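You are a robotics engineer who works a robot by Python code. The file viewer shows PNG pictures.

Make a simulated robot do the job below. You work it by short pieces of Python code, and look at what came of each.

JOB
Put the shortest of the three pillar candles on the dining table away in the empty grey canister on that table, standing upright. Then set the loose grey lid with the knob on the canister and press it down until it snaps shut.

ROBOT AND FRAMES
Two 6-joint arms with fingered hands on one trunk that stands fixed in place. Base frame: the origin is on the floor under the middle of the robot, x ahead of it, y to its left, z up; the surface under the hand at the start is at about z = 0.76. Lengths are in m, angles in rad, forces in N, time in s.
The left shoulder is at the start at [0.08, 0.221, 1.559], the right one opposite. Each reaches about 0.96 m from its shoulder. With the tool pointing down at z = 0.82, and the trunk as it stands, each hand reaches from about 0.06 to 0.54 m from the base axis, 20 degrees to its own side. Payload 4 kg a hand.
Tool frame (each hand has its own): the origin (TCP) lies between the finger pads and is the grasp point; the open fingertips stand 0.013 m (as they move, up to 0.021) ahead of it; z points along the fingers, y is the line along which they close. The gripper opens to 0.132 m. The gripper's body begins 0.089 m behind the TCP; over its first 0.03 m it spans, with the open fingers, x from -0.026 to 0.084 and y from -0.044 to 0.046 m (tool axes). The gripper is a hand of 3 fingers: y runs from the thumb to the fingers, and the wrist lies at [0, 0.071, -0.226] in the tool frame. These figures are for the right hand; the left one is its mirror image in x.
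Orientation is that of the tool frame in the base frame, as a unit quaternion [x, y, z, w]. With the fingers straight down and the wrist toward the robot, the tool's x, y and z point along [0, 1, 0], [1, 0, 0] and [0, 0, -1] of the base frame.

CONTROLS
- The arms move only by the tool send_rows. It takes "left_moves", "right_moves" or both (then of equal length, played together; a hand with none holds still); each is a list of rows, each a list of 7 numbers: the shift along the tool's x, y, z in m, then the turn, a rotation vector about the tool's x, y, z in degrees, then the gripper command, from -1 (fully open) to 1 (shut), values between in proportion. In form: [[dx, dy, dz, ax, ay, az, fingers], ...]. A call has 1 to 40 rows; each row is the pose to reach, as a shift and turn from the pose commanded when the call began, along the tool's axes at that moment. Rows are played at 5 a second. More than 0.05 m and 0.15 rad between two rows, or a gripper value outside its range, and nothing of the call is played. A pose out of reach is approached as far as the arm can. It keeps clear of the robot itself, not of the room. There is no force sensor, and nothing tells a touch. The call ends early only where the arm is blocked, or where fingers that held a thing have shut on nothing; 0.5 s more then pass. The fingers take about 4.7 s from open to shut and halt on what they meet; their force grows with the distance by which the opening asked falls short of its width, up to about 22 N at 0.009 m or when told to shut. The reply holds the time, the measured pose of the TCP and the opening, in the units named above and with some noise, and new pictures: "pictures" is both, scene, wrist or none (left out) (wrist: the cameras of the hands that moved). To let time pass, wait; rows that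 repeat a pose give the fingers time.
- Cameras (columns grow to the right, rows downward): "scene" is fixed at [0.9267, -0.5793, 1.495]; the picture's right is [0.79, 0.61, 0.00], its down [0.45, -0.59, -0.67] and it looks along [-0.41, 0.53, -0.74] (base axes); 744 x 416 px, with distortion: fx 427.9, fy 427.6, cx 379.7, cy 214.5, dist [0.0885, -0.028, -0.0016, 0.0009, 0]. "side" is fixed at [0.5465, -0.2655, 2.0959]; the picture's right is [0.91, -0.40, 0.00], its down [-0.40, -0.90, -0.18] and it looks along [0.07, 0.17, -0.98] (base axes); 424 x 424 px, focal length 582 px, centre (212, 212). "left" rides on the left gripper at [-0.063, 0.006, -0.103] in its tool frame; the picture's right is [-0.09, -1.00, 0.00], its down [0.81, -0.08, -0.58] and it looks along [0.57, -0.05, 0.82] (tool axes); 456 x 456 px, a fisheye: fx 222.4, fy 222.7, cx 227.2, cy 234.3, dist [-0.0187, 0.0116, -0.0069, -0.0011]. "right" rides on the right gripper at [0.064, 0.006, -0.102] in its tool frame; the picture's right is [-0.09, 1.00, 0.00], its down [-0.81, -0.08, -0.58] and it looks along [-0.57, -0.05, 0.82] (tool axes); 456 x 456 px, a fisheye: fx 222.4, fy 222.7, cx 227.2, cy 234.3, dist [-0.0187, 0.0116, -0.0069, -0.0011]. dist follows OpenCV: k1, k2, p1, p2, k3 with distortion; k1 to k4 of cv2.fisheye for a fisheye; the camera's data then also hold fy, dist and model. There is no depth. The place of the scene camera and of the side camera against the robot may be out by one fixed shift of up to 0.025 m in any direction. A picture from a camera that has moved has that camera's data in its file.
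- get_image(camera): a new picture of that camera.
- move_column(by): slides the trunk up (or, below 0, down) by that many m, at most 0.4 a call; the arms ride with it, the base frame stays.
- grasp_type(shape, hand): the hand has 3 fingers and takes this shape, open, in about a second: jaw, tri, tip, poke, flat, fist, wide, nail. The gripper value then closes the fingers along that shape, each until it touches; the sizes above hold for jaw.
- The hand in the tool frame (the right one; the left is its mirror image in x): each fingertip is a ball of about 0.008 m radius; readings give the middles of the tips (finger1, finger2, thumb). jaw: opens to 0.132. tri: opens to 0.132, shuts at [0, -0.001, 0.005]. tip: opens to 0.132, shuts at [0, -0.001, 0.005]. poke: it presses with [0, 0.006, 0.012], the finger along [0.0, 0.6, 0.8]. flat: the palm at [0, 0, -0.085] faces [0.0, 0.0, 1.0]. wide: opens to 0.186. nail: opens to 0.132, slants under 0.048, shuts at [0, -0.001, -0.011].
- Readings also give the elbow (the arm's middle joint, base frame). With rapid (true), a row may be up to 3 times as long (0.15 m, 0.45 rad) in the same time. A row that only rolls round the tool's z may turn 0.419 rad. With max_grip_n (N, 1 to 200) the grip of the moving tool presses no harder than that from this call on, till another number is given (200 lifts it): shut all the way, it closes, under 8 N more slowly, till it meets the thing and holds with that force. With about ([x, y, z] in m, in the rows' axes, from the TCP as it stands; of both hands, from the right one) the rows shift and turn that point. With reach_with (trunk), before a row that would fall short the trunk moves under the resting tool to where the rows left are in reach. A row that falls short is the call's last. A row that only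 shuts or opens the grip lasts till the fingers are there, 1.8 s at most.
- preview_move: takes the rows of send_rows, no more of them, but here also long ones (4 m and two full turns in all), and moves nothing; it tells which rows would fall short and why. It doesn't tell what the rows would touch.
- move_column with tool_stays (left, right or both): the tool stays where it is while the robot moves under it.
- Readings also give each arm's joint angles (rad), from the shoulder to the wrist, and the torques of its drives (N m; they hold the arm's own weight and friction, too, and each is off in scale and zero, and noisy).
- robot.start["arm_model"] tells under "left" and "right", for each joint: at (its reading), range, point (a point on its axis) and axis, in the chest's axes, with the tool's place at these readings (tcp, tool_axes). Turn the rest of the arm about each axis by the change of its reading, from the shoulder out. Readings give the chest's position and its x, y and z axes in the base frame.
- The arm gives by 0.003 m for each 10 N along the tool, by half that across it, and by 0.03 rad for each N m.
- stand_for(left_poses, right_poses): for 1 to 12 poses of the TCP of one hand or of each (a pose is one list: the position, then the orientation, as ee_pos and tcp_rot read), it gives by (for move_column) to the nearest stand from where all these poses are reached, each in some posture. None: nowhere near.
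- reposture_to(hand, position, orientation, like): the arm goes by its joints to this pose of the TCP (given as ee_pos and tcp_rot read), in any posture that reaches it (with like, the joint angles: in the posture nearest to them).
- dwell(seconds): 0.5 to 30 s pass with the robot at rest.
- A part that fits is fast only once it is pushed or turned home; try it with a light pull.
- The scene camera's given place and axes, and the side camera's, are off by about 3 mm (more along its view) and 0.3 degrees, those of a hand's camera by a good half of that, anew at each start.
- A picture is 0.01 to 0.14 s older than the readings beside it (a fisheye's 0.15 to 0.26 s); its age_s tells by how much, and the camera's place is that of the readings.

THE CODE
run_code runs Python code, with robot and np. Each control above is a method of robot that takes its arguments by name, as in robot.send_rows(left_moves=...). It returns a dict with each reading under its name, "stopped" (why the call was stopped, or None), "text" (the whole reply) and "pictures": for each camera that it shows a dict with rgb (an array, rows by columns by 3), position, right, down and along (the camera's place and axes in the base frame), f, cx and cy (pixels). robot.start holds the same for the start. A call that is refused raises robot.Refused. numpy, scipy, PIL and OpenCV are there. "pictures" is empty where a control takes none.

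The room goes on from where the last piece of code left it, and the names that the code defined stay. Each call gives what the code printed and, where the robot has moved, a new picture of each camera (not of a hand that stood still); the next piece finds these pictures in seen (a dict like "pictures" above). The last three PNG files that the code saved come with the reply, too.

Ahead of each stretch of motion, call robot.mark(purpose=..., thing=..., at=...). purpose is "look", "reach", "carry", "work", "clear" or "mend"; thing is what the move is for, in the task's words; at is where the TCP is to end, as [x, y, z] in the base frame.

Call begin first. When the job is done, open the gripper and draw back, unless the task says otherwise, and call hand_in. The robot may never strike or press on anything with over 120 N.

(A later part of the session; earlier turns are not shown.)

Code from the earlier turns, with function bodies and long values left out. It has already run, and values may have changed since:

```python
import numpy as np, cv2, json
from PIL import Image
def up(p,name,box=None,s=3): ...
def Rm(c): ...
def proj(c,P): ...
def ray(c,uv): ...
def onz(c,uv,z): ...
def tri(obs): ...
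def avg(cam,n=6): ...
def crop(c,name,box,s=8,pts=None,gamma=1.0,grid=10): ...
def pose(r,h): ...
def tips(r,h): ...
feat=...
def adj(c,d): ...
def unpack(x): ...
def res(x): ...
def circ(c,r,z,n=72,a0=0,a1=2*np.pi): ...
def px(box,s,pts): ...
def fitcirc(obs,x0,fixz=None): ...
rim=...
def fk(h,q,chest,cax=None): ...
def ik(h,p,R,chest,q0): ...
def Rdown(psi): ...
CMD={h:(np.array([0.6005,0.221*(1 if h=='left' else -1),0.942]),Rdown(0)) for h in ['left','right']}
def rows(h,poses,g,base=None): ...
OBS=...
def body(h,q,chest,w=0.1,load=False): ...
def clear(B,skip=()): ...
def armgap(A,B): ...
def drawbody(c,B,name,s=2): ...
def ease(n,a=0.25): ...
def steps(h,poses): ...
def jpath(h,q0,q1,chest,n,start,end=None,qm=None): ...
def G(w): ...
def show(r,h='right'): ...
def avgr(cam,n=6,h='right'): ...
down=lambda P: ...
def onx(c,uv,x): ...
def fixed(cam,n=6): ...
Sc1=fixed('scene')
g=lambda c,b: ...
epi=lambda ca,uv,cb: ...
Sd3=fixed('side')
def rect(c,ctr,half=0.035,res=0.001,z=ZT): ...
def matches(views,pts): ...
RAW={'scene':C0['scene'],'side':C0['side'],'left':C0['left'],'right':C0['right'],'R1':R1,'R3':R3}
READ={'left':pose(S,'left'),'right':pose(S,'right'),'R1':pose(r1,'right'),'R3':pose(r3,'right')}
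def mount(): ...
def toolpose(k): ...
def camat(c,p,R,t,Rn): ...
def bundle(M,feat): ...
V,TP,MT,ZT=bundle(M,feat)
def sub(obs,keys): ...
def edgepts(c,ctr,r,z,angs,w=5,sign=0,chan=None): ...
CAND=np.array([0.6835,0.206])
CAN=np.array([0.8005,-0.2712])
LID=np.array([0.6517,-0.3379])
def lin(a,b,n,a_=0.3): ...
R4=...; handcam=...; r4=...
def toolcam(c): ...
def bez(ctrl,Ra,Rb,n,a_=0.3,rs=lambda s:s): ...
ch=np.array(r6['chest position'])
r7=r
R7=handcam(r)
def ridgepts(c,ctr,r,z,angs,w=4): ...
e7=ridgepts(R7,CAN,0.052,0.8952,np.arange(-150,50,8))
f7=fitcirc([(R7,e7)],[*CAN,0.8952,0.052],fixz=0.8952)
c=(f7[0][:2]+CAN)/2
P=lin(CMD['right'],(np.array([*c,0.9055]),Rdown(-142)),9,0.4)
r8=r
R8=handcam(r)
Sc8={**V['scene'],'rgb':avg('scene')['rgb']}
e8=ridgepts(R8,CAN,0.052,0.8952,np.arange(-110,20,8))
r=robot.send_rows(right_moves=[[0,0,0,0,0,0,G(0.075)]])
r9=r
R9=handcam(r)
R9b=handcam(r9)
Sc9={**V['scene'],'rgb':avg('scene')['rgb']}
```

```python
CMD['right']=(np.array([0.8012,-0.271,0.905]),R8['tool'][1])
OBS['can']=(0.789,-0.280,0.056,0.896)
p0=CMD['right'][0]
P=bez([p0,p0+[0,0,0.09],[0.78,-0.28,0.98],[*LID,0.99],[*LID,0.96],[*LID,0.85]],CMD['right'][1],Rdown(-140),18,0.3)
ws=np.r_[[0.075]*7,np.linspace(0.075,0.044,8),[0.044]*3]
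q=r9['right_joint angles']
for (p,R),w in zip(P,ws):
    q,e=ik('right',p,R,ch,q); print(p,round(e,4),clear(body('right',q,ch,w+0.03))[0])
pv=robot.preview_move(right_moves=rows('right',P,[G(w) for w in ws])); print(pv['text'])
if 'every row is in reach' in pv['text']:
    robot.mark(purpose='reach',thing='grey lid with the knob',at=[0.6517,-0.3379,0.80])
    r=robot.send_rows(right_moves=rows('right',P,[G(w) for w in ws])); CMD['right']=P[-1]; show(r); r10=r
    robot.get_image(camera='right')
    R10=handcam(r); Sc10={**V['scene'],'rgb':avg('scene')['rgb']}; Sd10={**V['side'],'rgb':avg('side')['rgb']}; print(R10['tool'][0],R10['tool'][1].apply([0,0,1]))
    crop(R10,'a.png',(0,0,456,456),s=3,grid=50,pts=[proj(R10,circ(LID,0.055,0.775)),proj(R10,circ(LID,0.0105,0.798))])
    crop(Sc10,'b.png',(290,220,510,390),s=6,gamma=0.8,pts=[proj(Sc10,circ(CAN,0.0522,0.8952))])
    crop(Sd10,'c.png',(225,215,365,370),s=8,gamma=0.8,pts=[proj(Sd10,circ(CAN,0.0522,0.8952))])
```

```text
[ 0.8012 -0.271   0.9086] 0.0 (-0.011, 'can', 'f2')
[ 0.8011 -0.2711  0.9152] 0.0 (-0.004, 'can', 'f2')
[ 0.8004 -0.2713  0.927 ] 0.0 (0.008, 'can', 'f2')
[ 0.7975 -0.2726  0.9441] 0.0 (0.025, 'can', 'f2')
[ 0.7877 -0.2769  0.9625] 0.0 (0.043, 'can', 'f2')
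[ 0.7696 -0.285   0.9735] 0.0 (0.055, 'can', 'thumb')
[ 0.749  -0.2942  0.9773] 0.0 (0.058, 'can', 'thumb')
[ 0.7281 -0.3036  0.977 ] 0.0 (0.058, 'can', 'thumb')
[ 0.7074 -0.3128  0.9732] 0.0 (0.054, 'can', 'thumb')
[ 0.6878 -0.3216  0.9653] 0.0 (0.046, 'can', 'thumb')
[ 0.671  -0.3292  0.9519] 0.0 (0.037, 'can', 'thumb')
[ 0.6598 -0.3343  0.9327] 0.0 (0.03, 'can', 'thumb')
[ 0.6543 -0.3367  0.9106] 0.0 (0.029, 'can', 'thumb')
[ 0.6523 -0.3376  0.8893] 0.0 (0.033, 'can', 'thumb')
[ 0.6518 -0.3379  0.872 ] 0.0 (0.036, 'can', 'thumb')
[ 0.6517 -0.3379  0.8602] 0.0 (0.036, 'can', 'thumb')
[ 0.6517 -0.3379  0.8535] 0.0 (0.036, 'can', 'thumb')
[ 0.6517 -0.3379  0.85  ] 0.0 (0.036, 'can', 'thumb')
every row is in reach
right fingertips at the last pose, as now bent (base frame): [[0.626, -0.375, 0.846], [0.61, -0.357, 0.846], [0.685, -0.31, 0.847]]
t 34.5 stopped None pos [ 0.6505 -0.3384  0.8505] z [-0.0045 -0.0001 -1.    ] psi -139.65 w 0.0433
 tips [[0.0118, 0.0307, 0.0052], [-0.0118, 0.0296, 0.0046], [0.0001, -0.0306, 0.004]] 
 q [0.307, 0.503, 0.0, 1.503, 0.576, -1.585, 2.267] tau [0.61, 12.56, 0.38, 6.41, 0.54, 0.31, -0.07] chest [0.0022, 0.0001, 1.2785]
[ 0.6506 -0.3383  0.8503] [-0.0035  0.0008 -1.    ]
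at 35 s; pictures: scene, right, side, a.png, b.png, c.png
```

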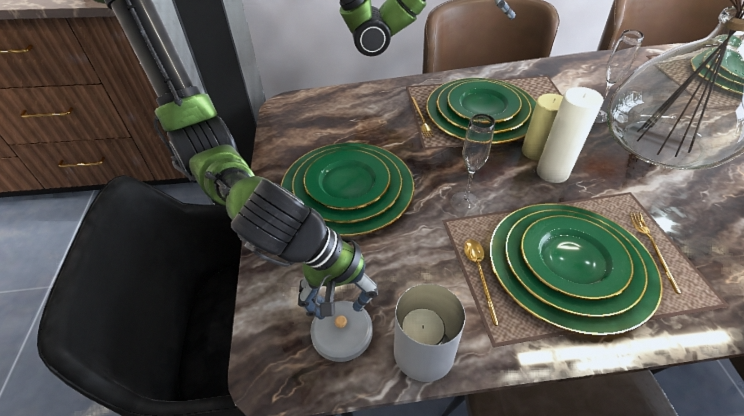

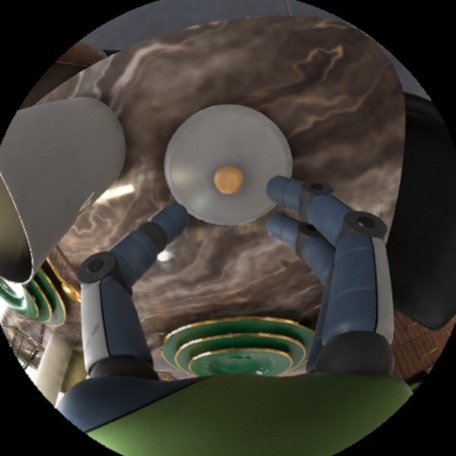

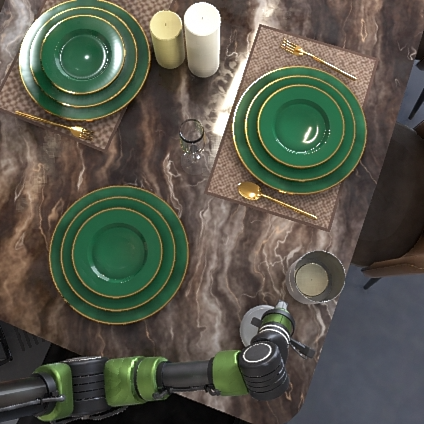

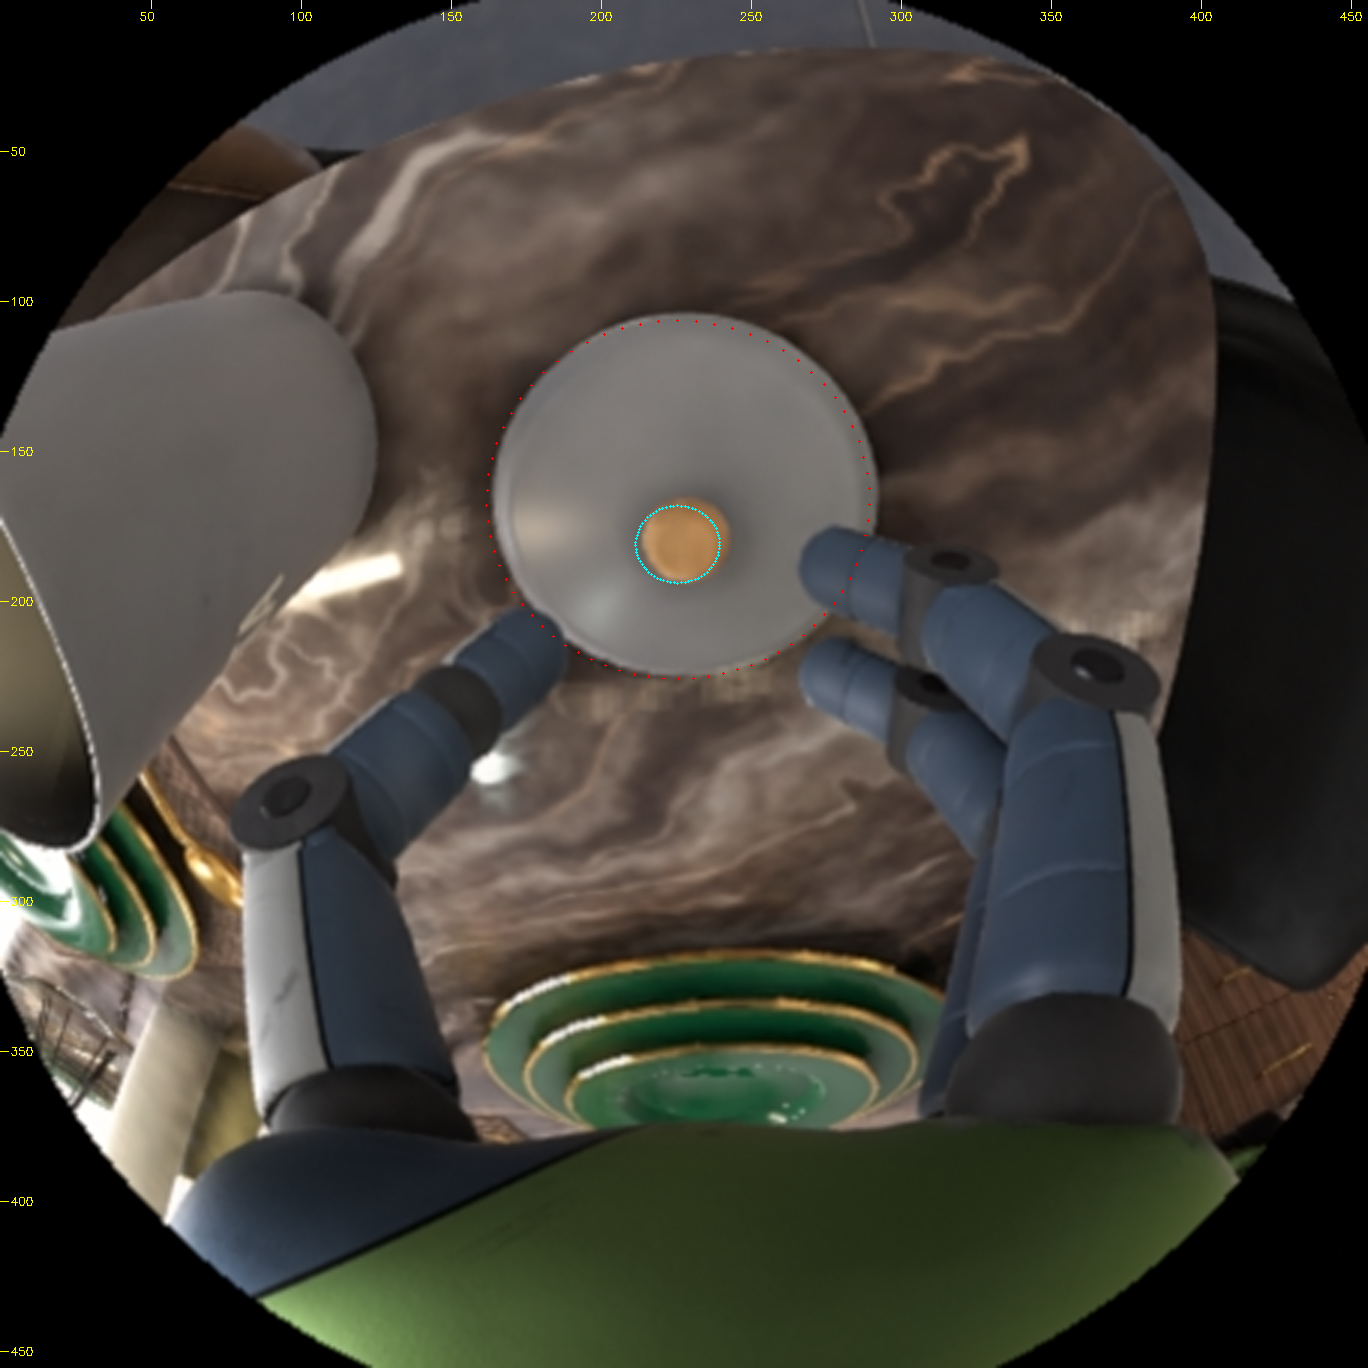

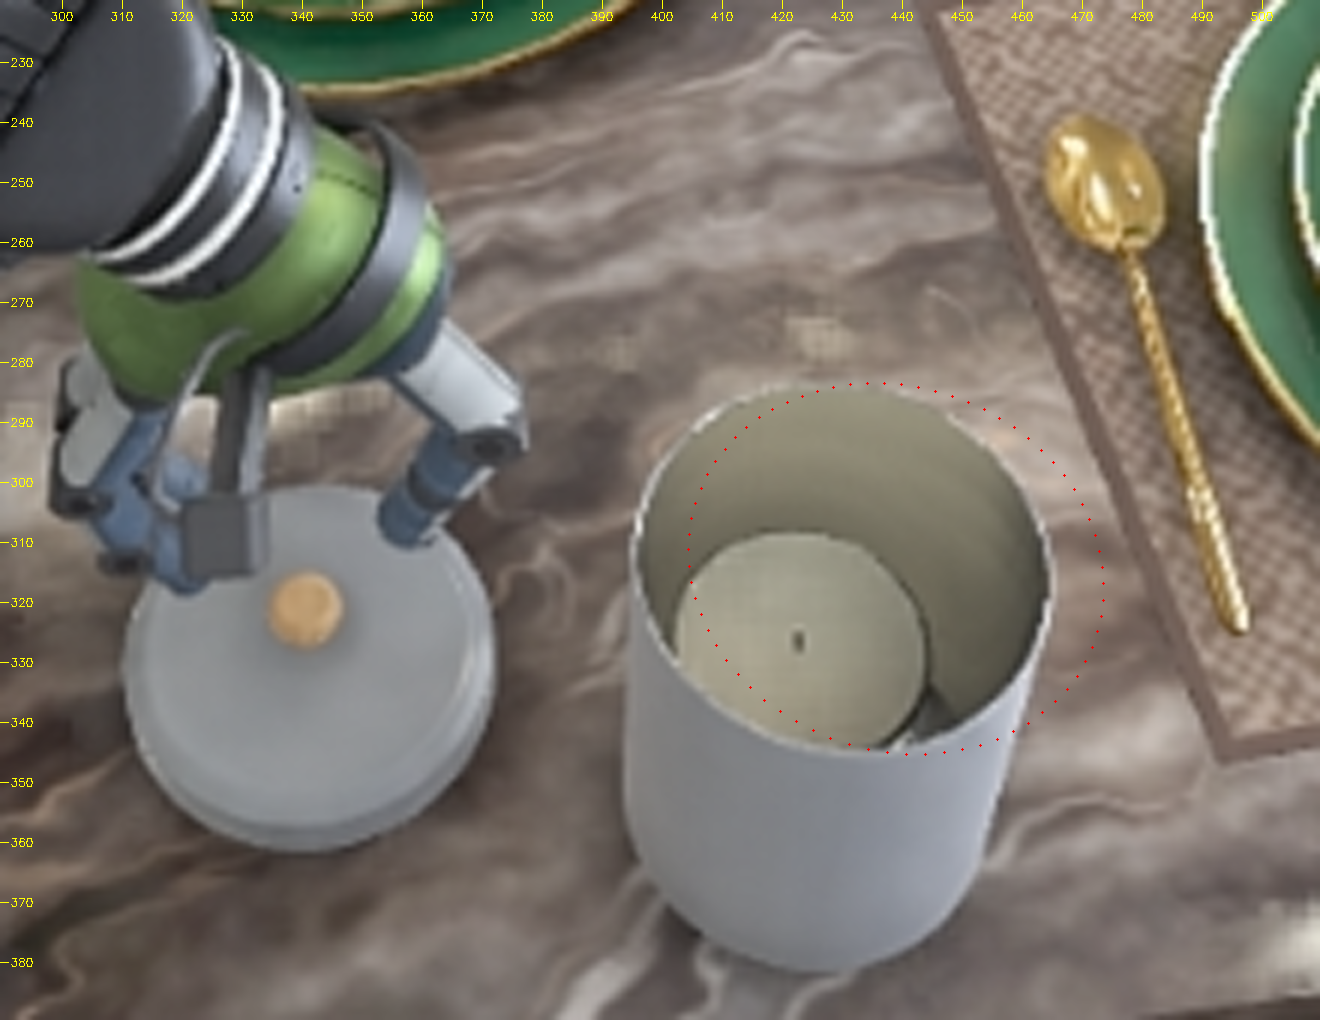

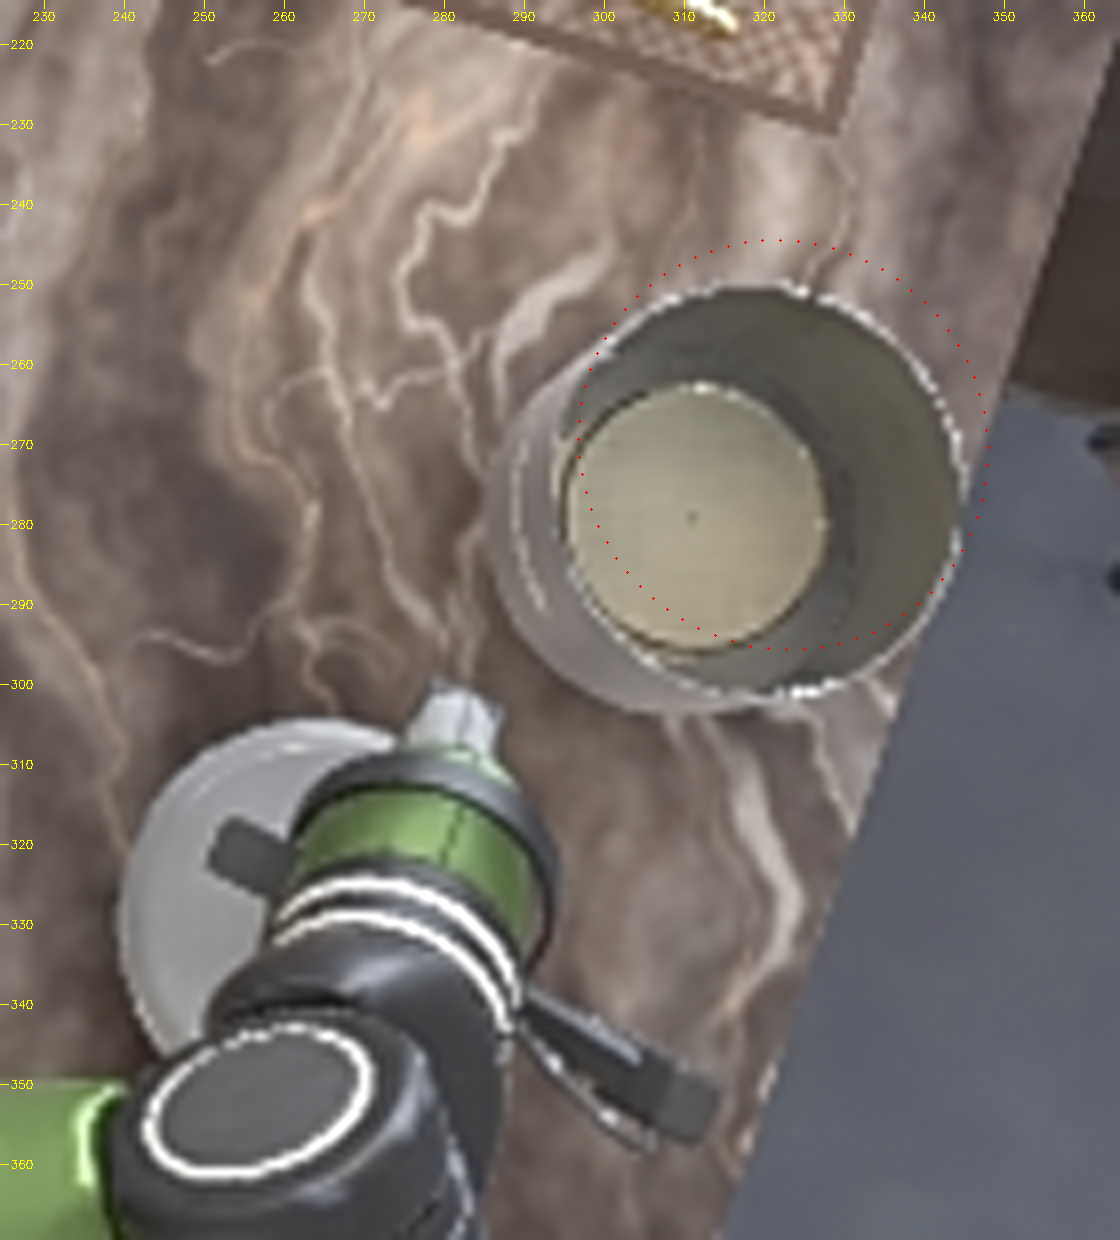

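```python
for k,c,rr in [('R4',R4,r4),('R7',R7,r7),('R8',R8,r8),('R10',R10,r10)]:
    RAW[k]=c['raw']; READ[k]=pose(rr,'right'); V[k]=c
V['scene']={**V['scene'],'rgb':Sc1['rgb']}; V['side']={**V['side'],'rgb':Sd3['rgb']}
grid=[(x,y) for x in np.arange(0.4,1.0,0.025) for y in np.arange(-0.52,0.40,0.025)]
grid=[p for p in grid if min(np.linalg.norm(p-LID),np.linalg.norm(p-CAN),np.linalg.norm(p-CAND)+0.01)>0.085]
M=matches(V,grid); print(len(M),{k:sum(k in o for _,o in M) for k in V})
knobf=feat.pop('knob')
V,TP,MT,ZT=bundle(M,feat)
print(MT[0],mount()[0])
W_=lambda k,c:{**V[k],'rgb':c['rgb']}
Sc10=W_('scene',Sc10); Sd10=W_('side',Sd10)
rim2=[(Sc10,px((290,220),6,[(830,383),(930,405),(1010,470),(1052,580),(1025,680),(950,738),(860,754),(760,728),(675,655),(636,555),(660,475),(720,412)])),
(Sd10,px((225,215),8,[(760,285),(880,328),(964,480),(920,625),(790,694),(650,658),(558,490),(600,350),(670,300)]))]
print('rim new',fitcirc(rim2,[0.79,-0.28,0.895,0.052]))
print('rim new+R10',fitcirc(rim2+[(V['R10'],px((0,0),3,[(3,523),(40,600),(75,690),(97,780),(90,835),(60,848),(15,835)]))],[0.79,-0.28,0.895,0.052]))
print('rim old',fitcirc(sub(rim,['scene','side','right']),[0.8,-0.27,0.89,0.053]),fitcirc([(V['R8'],e8)],[*CAN,0.8952,0.052],fixz=0.8945))
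bot2=[(Sc10,px((290,220),6,[(628,790),(665,885),(740,950),(820,970),(900,952),(970,885)])),(Sd10,px((225,215),8,[(490,520),(510,615),(580,690),(670,713)])),
(V['R10'],px((0,0),3,[(260,291),(320,320),(362,380),(377,450),(360,515)]))]
print('bot new',fitcirc(bot2,[0.79,-0.28,0.76,0.052]))
ct2=[(Sc10,px((290,220),6,[(790,533),(880,562),(927,650),(900,725),(680,620),(715,558)])),(Sd10,px((225,215),8,[(700,385),(790,422),(827,520),(785,612),(690,647),(600,608),(568,515),(605,425)]))]
print('candle top',fitcirc(ct2,[0.78,-0.28,0.837,0.036]))
def orange(c):
    a=c['rgb']; return (a[...,0]-a[...,2])/(a.sum(2)+1)*300
kv=[W_('scene',Sc1),W_('side',Sd3),V['right'],V['R7'],V['R8'],V['R10']]
ko=[]
for c in kv:
    u=proj(c,[0.6505,-0.339,0.798])[0]; o=orange(c); Y,X=np.mgrid[:o.shape[0],:o.shape[1]]
    rad=0.0105*c['f']/np.linalg.norm(c['position']-[0.65,-0.339,0.798]); m=(np.hypot(X-u[0],Y-u[1])<rad*1.7+2); m&=o>0.5*np.percentile(o[m],90)
    ko.append((c,(X[m].mean(),Y[m].mean()))); print(ko[-1][1],m.sum())
print('knob',tri(ko),tri(ko[2:]))
ims=[]
for c,u in [ko[0],ko[2],ko[3],ko[4],ko[5]]:
    hw=int(0.03*c['f']/np.linalg.norm(c['position']-[0.65,-0.339,0.798])); x,y=int(u[0]),int(u[1])
    ims.append(cv2.resize(np.clip((c['rgb'][y-hw:y+hw,x-hw:x+hw]-50)*1.6,0,255).astype(np.uint8),(300,300),interpolation=cv2.INTER_CUBIC))
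Image.fromarray(np.hstack(ims)).save('a.png')
```

```text
228 {'scene': 168, 'side': 185, 'left': 39, 'right': 109, 'R1': 103, 'R3': 25, 'R4': 11, 'R7': 74, 'R8': 73, 'R10': 36}
cost 86.95222054808404 1775 mount [-0.0027 -0.0007 -0.0014 -0.0018 -0.001   0.0002] +- [0.0004 0.0004 0.0007 0.0009 0.0008 0.001 ] z 0.7593770764959459 0.000788373906696552
[[-0.     -0.0001 -0.     -0.0008  0.001   0.001 ]
 [-0.      0.0002  0.0007  0.0004  0.0001 -0.0004]
 [ 0.0003 -0.0005  0.0003 -0.0011  0.0008 -0.0012]
 [-0.0001  0.0002 -0.0001 -0.      0.0002  0.0016]
 [-0.0001 -0.0002 -0.0009 -0.001  -0.0002  0.0014]
 [-0.0002  0.0003 -0.0005 -0.0008 -0.0005 -0.0004]
 [ 0.0002  0.0001  0.0006  0.0005  0.0002 -0.002 ]]
[ 0.0615  0.005  -0.1039] [ 0.0642  0.0057 -0.1025]
rim new (array([ 0.7907, -0.2798,  0.8954,  0.0524]), np.float64(0.2667695643951466))
rim new+R10 (array([ 0.7903, -0.2793,  0.8939,  0.0525]), np.float64(0.3196912669911944))
rim old (array([ 0.8008, -0.2719,  0.8951,  0.0523]), np.float64(0.24300728397684734)) (array([ 0.7997, -0.2723,  0.894 ,  0.0516]), np.float64(0.2792285269092763))
bot new (array([ 0.7899, -0.279 ,  0.7613,  0.0529]), np.float64(0.44488987994951046))
candle top (array([ 0.7825, -0.2802,  0.8404,  0.0343]), np.float64(0.38272310155578676))
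(np.float64(340.3162393162393), np.float64(321.37606837606836)) 117
(np.float64(265.5487804878049), np.float64(330.0121951219512)) 82
(np.float64(271.3703703703704), np.float64(234.1058201058201)) 189
(np.float64(339.3048780487805), np.float64(169.3170731707317)) 164
(np.float64(366.22727272727275), np.float64(189.900826446281)) 242
(np.float64(228.21812596006146), np.float64(179.4500768049155)) 651
knob (array([ 0.6511, -0.3393,  0.7979]), [np.float64(0.000177708683867054), np.float64(4.785314158741635e-05), np.float64(0.0002482863053320324), np.float64(0.00024379702073205705), np.float64(0.0001338185234189885), np.float64(0.00019784917419833503)]) (array([ 0.6511, -0.3393,  0.798 ]), [np.float64(0.00023229898718399997), np.float64(0.00019780655502936345), np.float64(0.00019447380729129807), np.float64(0.00018833314582921104)])
at 35 s; pictures: a.png
```

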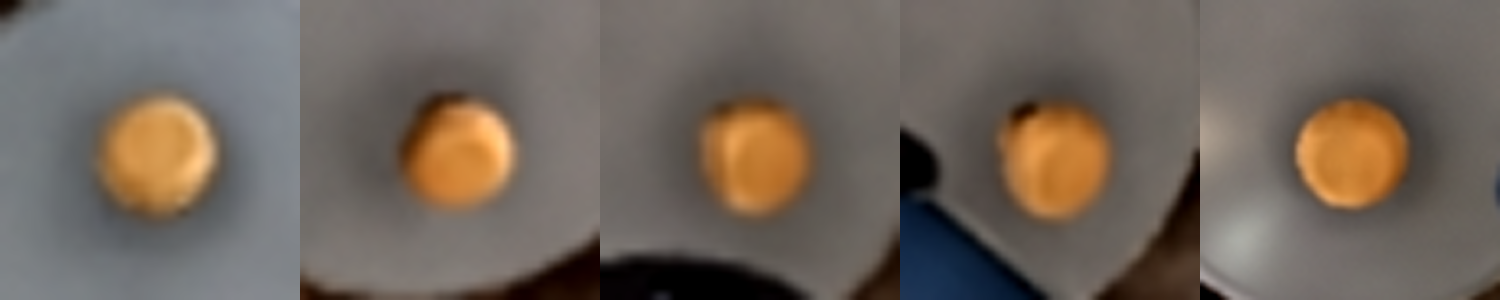

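```python
LID=np.array([0.6511,-0.3393]); CAN=np.array([0.7902,-0.2797])
c0,c1=kv[0],kv[1]
lb=[(c0,px((300,270),7,[(120,555),(180,615),(290,646),(390,617),(460,555)])),(V['right'],px((220,100),6,[(130,595),(200,540),(300,518),(390,537)])),
    (V['R8'],px((60,80),4,[(1030,370),(1065,295),(1120,245),(1180,230)]))]
print('lid bottom',fitcirc(lb,[*LID,0.761,0.055]))
lt=[(c0,px((300,270),7,[(110,325),(190,247),(310,214),(420,250),(480,320)])),(V['right'],px((220,100),6,[(100,840),(170,907),(280,931),(400,898),(480,820)])),
    (V['R10'],edgepts(V['R10'],LID,0.055,0.776,np.r_[np.arange(95,170,10),200,215,230,45,60],sign=-1,w=4))]
print('lid shoulder',fitcirc(lt,[*LID,0.776,0.055]))
def zoom(c,name,P,hw,s,pts):
    u=proj(c,P)[0].astype(int); cc={**c,'rgb':np.clip((c['rgb']-40)*1.7,0,255)}; crop(cc,name,(u[0]-hw,u[1]-hw,u[0]+hw,u[1]+hw),s=s,pts=[proj(c,p) for p in pts])
ax=np.array([[*LID,z] for z in np.arange(0.775,0.8151,0.005)])
zoom(V['R8'],'a.png',[*LID,0.785],50,9,[ax,circ(LID,0.055,0.761),circ(LID,0.055,0.776)])
zoom(V['right'],'b.png',[*LID,0.78],45,10,[ax,circ(LID,0.055,0.761),circ(LID,0.055,0.776)])
```

```text
lid bottom (array([ 0.6513, -0.339 ,  0.7626,  0.0556]), np.float64(0.6882090875998094))
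lid shoulder (array([ 0.6513, -0.3396,  0.7781,  0.054 ]), np.float64(0.7410064020712007))
at 35 s; pictures: a.png, b.png
```

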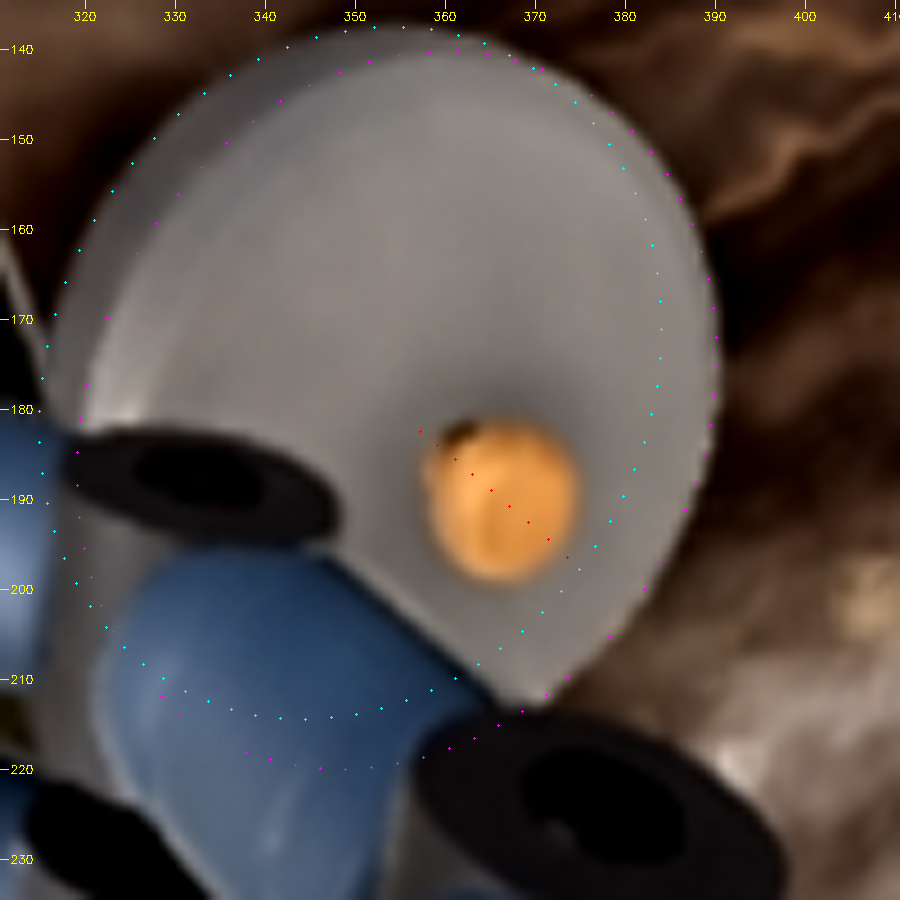

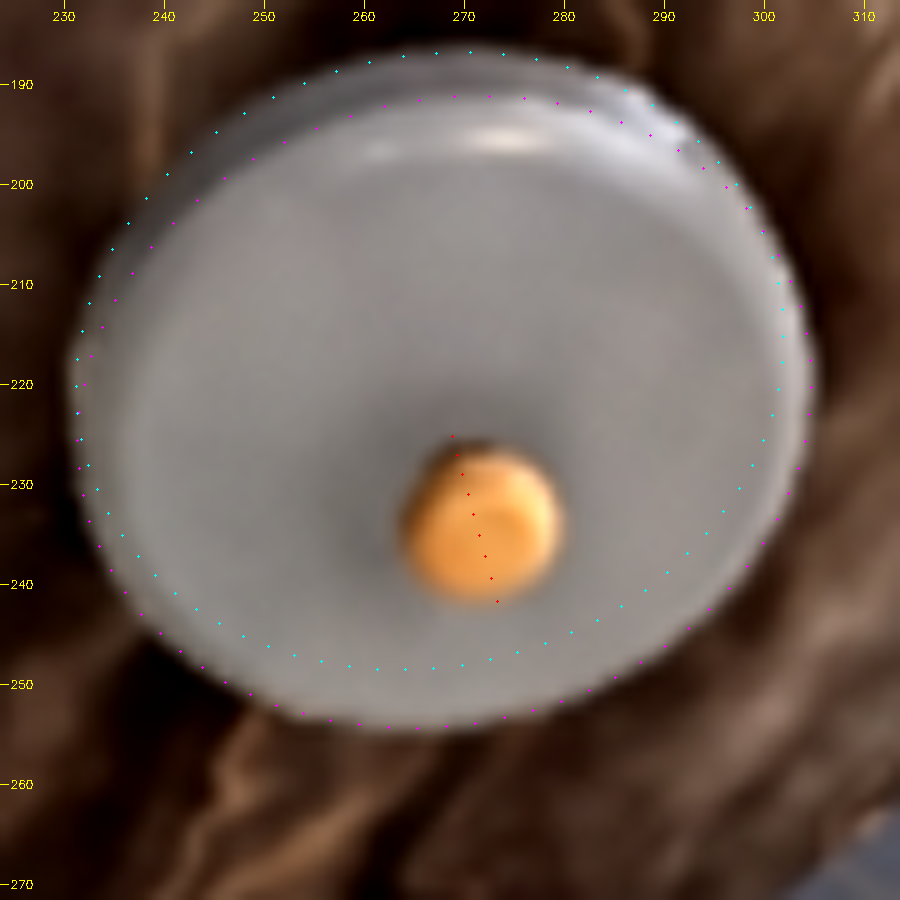

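```python
CMD['right']=TP['R10']
goal=(np.array([LID[0]+0.0015,LID[1]+0.0013,0.802]),Rdown(-140))
P=lin(CMD['right'],goal,7,0.4)
r=robot.send_rows(right_moves=rows('right',P,G(0.04))); CMD['right']=P[-1]; show(r); r11=r
robot.get_image(camera='right')
R11=handcam(r); print(R11['tool'][0],R11['tool'][1].apply([0,0,1]))
def knobpx(c,P0):
    u=proj(c,P0)[0]; o=orange(c); Y,X=np.mgrid[:o.shape[0],:o.shape[1]]
    rad=0.0105*c['f']/np.linalg.norm(c['position']-P0); m=(np.hypot(X-u[0],Y-u[1])<rad*1.6+2); m&=o>0.5*np.percentile(o[m],90)
    return (X[m].mean(),Y[m].mean()),m.sum()
T=toolcam(R11); u,a=knobpx(T,np.array([0,0.002,0.004])); print(u,a,onz(T,u,R11['tool'][0][2]-0.798))
crop(T,'a.png',(100,100,400,330),s=4,grid=20,pts=[proj(T,r['right_fingertips']),proj(T,circ([0,0.002],0.0105,0.004))])
```

```text
t 36.6 stopped None pos [ 0.6534 -0.3398  0.8014] z [ 0.0018 -0.0009 -1.    ] psi -140.31 w 0.0391
 tips [[0.0123, 0.0279, 0.0044], [-0.0124, 0.0281, 0.0051], [0.0002, -0.029, 0.0053]] 
 q [0.309, 0.468, 0.0, 1.408, 0.578, -1.468, 2.199] tau [0.76, 13.17, 0.47, 6.29, 0.59, 0.28, -0.09] chest [0.0021, 0.0001, 1.2785]
[ 0.6529 -0.3392  0.8016] [ 0.0029 -0.0006 -1.    ]
(np.float64(230.54764024933215), np.float64(214.3339269813001)) 1123 [[-0.0006  0.0013  0.0036]]
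at 37 s; pictures: scene, right, side, a.png
```

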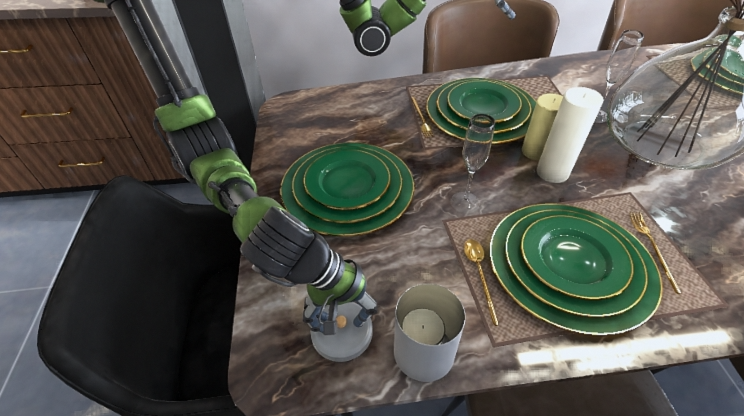

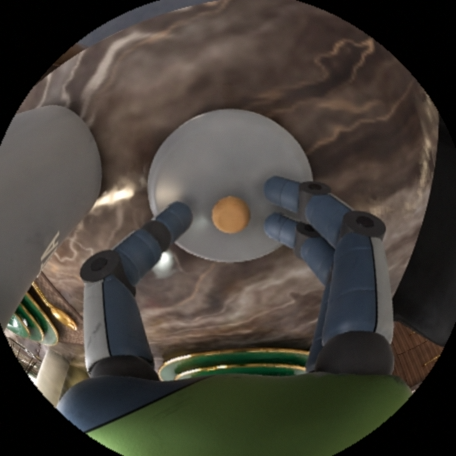

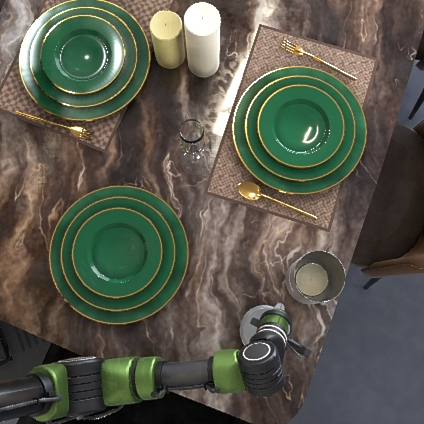

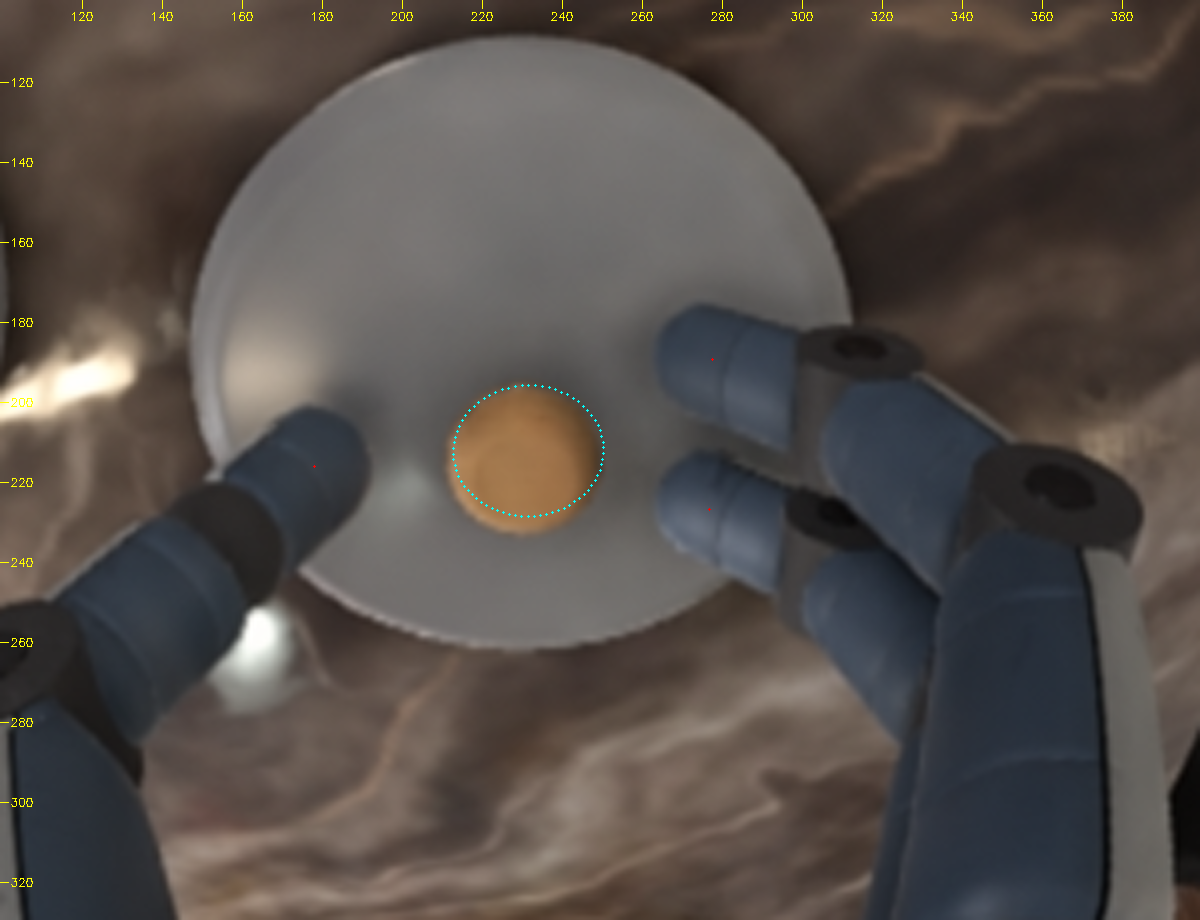

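```python
r=robot.send_rows(right_moves=[[0,0,0,0,0,0,1]],max_grip_n=12); show(r); r12=r
robot.get_image(camera='right')
R12=handcam(r); print(R12['tool'][0],R12['tool'][1].apply([0,0,1]))
T=toolcam(R12); u,a=knobpx(T,np.array([0,0.002,0.004])); print(u,a,onz(T,u,R12['tool'][0][2]-0.798))
T11=toolcam(R11)
angs=np.r_[np.arange(-100,70,8),np.arange(135,235,8)]
e11=edgepts(T11,[0,0.001],0.0545,0.025,angs,sign=-1,w=5); print(fitcirc([(T11,e11)],[0,0,0.025,0.0545],fixz=0.025))
crop(T,'a.png',(100,90,400,330),s=4,grid=20,pts=[proj(T,r['right_fingertips']),e11])
Sc12=W_('scene',avg('scene'))
crop(Sc12,'b.png',(290,260,400,380),s=8,pts=[proj(Sc12,circ(LID,0.0555,0.7615))])
```

```text
t 38.5 stopped None pos [ 0.6535 -0.3398  0.8012] z [ 0.0018 -0.0009 -1.    ] psi -140.31 w 0.0137
 tips [[0.0123, 0.0146, 0.0054], [-0.0123, 0.016, 0.0047], [0.0005, -0.0134, 0.0034]] 
 q [0.307, 0.468, 0.0, 1.408, 0.578, -1.468, 2.199] tau [0.38, 12.58, 0.5, 6.89, 0.54, 0.17, -0.02] chest [0.0022, 0.0001, 1.2784]
[ 0.653  -0.3392  0.8014] [ 0.0027 -0.0006 -1.    ]
(np.float64(233.12047101449275), np.float64(215.44384057971016)) 1104 [[-0.0013  0.0027  0.0034]]
(array([-0.0004,  0.0016,  0.0241,  0.0553]), np.float64(0.8042011756634764))
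at 39 s; pictures: scene, right, side, a.png, b.png
```

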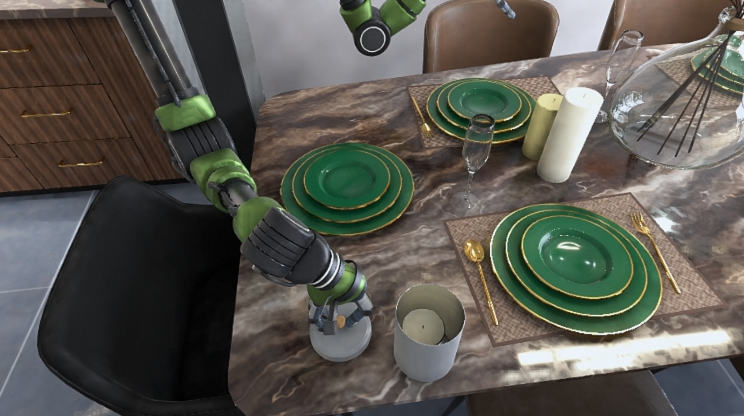

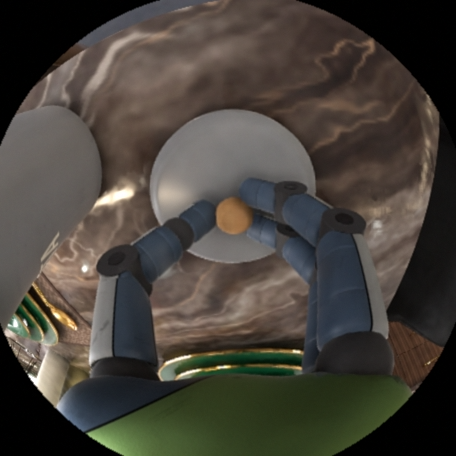

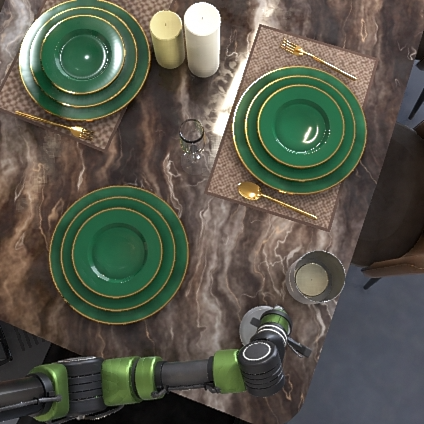

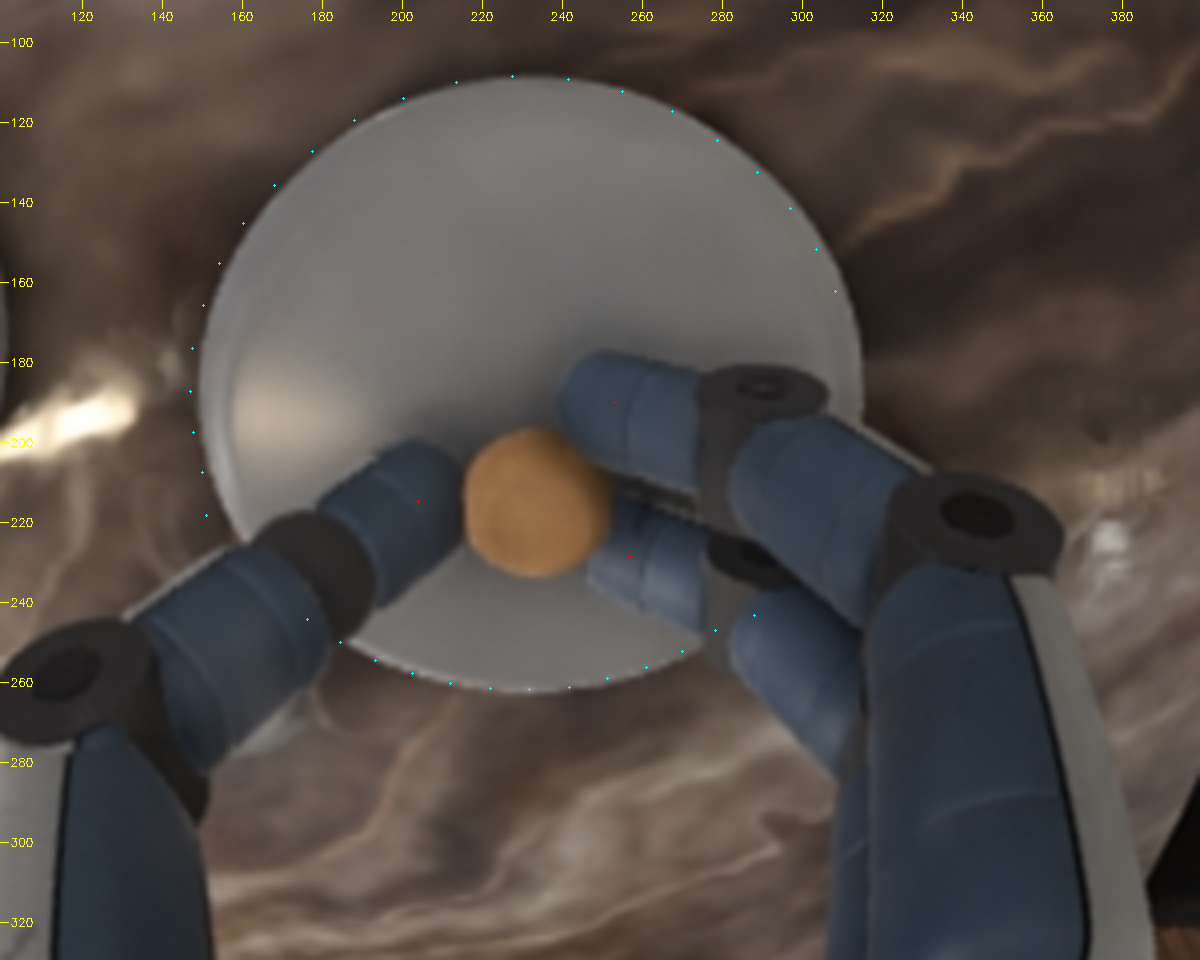

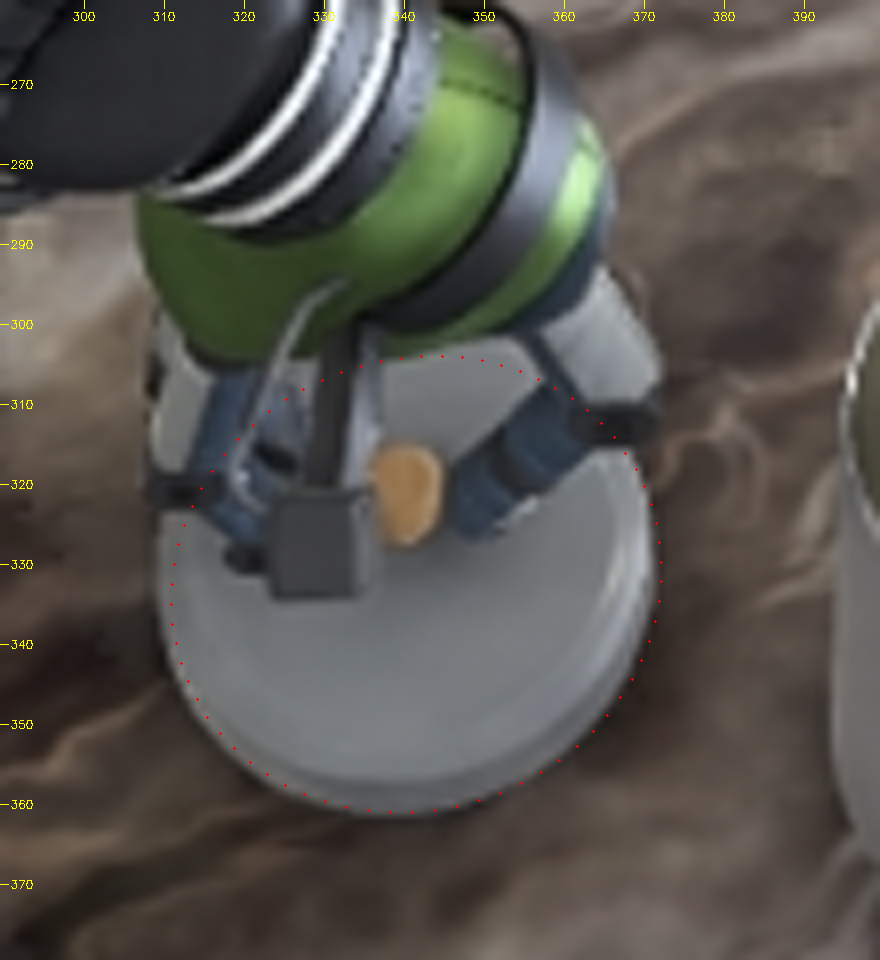

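```python
CMD['right']=(np.array([0.6528,-0.3388,0.8016]),Rdown(-140))
off=Rdown(-140).apply([-0.001,0.003,0])[:2]; c=CAN-off
p0=CMD['right'][0]
P=bez([p0,[*p0[:2],0.95],[*p0[:2],1.0],[0.66,-0.335,1.0],[*c,1.0],[*c,0.955]],Rdown(-140),Rdown(-140),20,0.35)
for p,_ in P: print(p,'gap',round(float(np.hypot(max(0,np.linalg.norm(p[:2]+off-CAN)-0.109),max(0,p[2]-0.041-0.895))),3))
pv=robot.preview_move(right_moves=rows('right',P,1)); print(pv['text'])
if 'every row is in reach' in pv['text']:
    robot.mark(purpose='carry',thing='grey lid with the knob',at=[float(c[0]),float(c[1]),0.925])
    r=robot.send_rows(right_moves=rows('right',P,1)); CMD['right']=P[-1]; show(r); r13=r
    def look(r):
        robot.get_image(camera='right'); robot.get_image(camera='scene'); robot.get_image(camera='side')
        H=handcam(r); print('tool',H['tool'][0],H['tool'][1].apply([0,0,1])); return H,W_('scene',avg('scene')),W_('side',avg('side'))
    R13,Sc13,Sd13=look(r)
    T12=toolcam(R12); angs=np.r_[np.arange(-100,70,8),np.arange(150,230,8)]
    e12=edgepts(T12,[-0.001,0.003],0.0553,0.025,angs,sign=-1,w=4)
    T=toolcam(R13); print(knobpx(T,np.array([0,0.002,0.004])))
    crop(R13,'a.png',(100,70,400,330),s=4,grid=20,pts=[e12,proj(R13,circ(CAN,0.0527,0.761)),proj(R13,circ(CAN,0.0527,0.894))])
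    crop(Sc13,'b.png',(370,220,510,390),s=7,pts=[proj(Sc13,circ(CAN,0.0555,0.914)),proj(Sc13,circ(CAN,0.0525,0.8945))])
    crop(Sd13,'c.png',(265,215,385,335),s=8,pts=[proj(Sd13,circ(CAN,0.0555,0.914))])
```

```text
[ 0.6528 -0.3388  0.805 ] gap 0.044
[ 0.6528 -0.3388  0.8105] gap 0.044
[ 0.6528 -0.3388  0.8194] gap 0.044
[ 0.6528 -0.3388  0.8328] gap 0.044
[ 0.6528 -0.3388  0.8507] gap 0.044
[ 0.653  -0.3387  0.8721] gap 0.044
[ 0.6534 -0.3385  0.8954] gap 0.043
[ 0.6544 -0.3381  0.9191] gap 0.042
[ 0.6569 -0.3369  0.9426] gap 0.04
[ 0.6634 -0.3341  0.9651] gap 0.043
[ 0.6778 -0.3279  0.9824] gap 0.049
[ 0.6982 -0.3191  0.99  ] gap 0.054
[ 0.7199 -0.3097  0.9912] gap 0.055
[ 0.7413 -0.3006  0.9888] gap 0.053
[ 0.7604 -0.2925  0.984 ] gap 0.048
[ 0.7756 -0.286   0.9776] gap 0.042
[ 0.7859 -0.2816  0.9703] gap 0.034
[ 0.7911 -0.2794  0.9634] gap 0.027
[ 0.7928 -0.2787  0.9584] gap 0.022
[ 0.7931 -0.2785  0.955 ] gap 0.019
every row is in reach
right fingertips at the last pose, as now bent (base frame): [[0.789, -0.297, 0.95], [0.773, -0.279, 0.95], [0.804, -0.269, 0.951]]
t 43.0 stopped None pos [ 0.7947 -0.2773  0.9558] z [ 0.0018 -0.0009 -1.    ] psi -140.31 w 0.0144
 tips [[0.0122, 0.0142, 0.0038], [-0.0123, 0.016, 0.0047], [0.0001, -0.0127, 0.0029]] 
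 q [0.155, 0.965, 0.0, 0.972, 0.51, -1.445, 2.354] tau [0.84, 17.42, 0.58, 6.86, 0.52, 0.34, -0.1] chest [0.0049, -0.0007, 1.2785]
tool [ 0.7937 -0.2776  0.9553] [ 0.0024 -0.0005 -1.    ]
((np.float64(233.3), np.float64(216.30092592592592)), np.int64(1080))
at 43 s; pictures: scene, right, side, a.png, b.png, c.png
```

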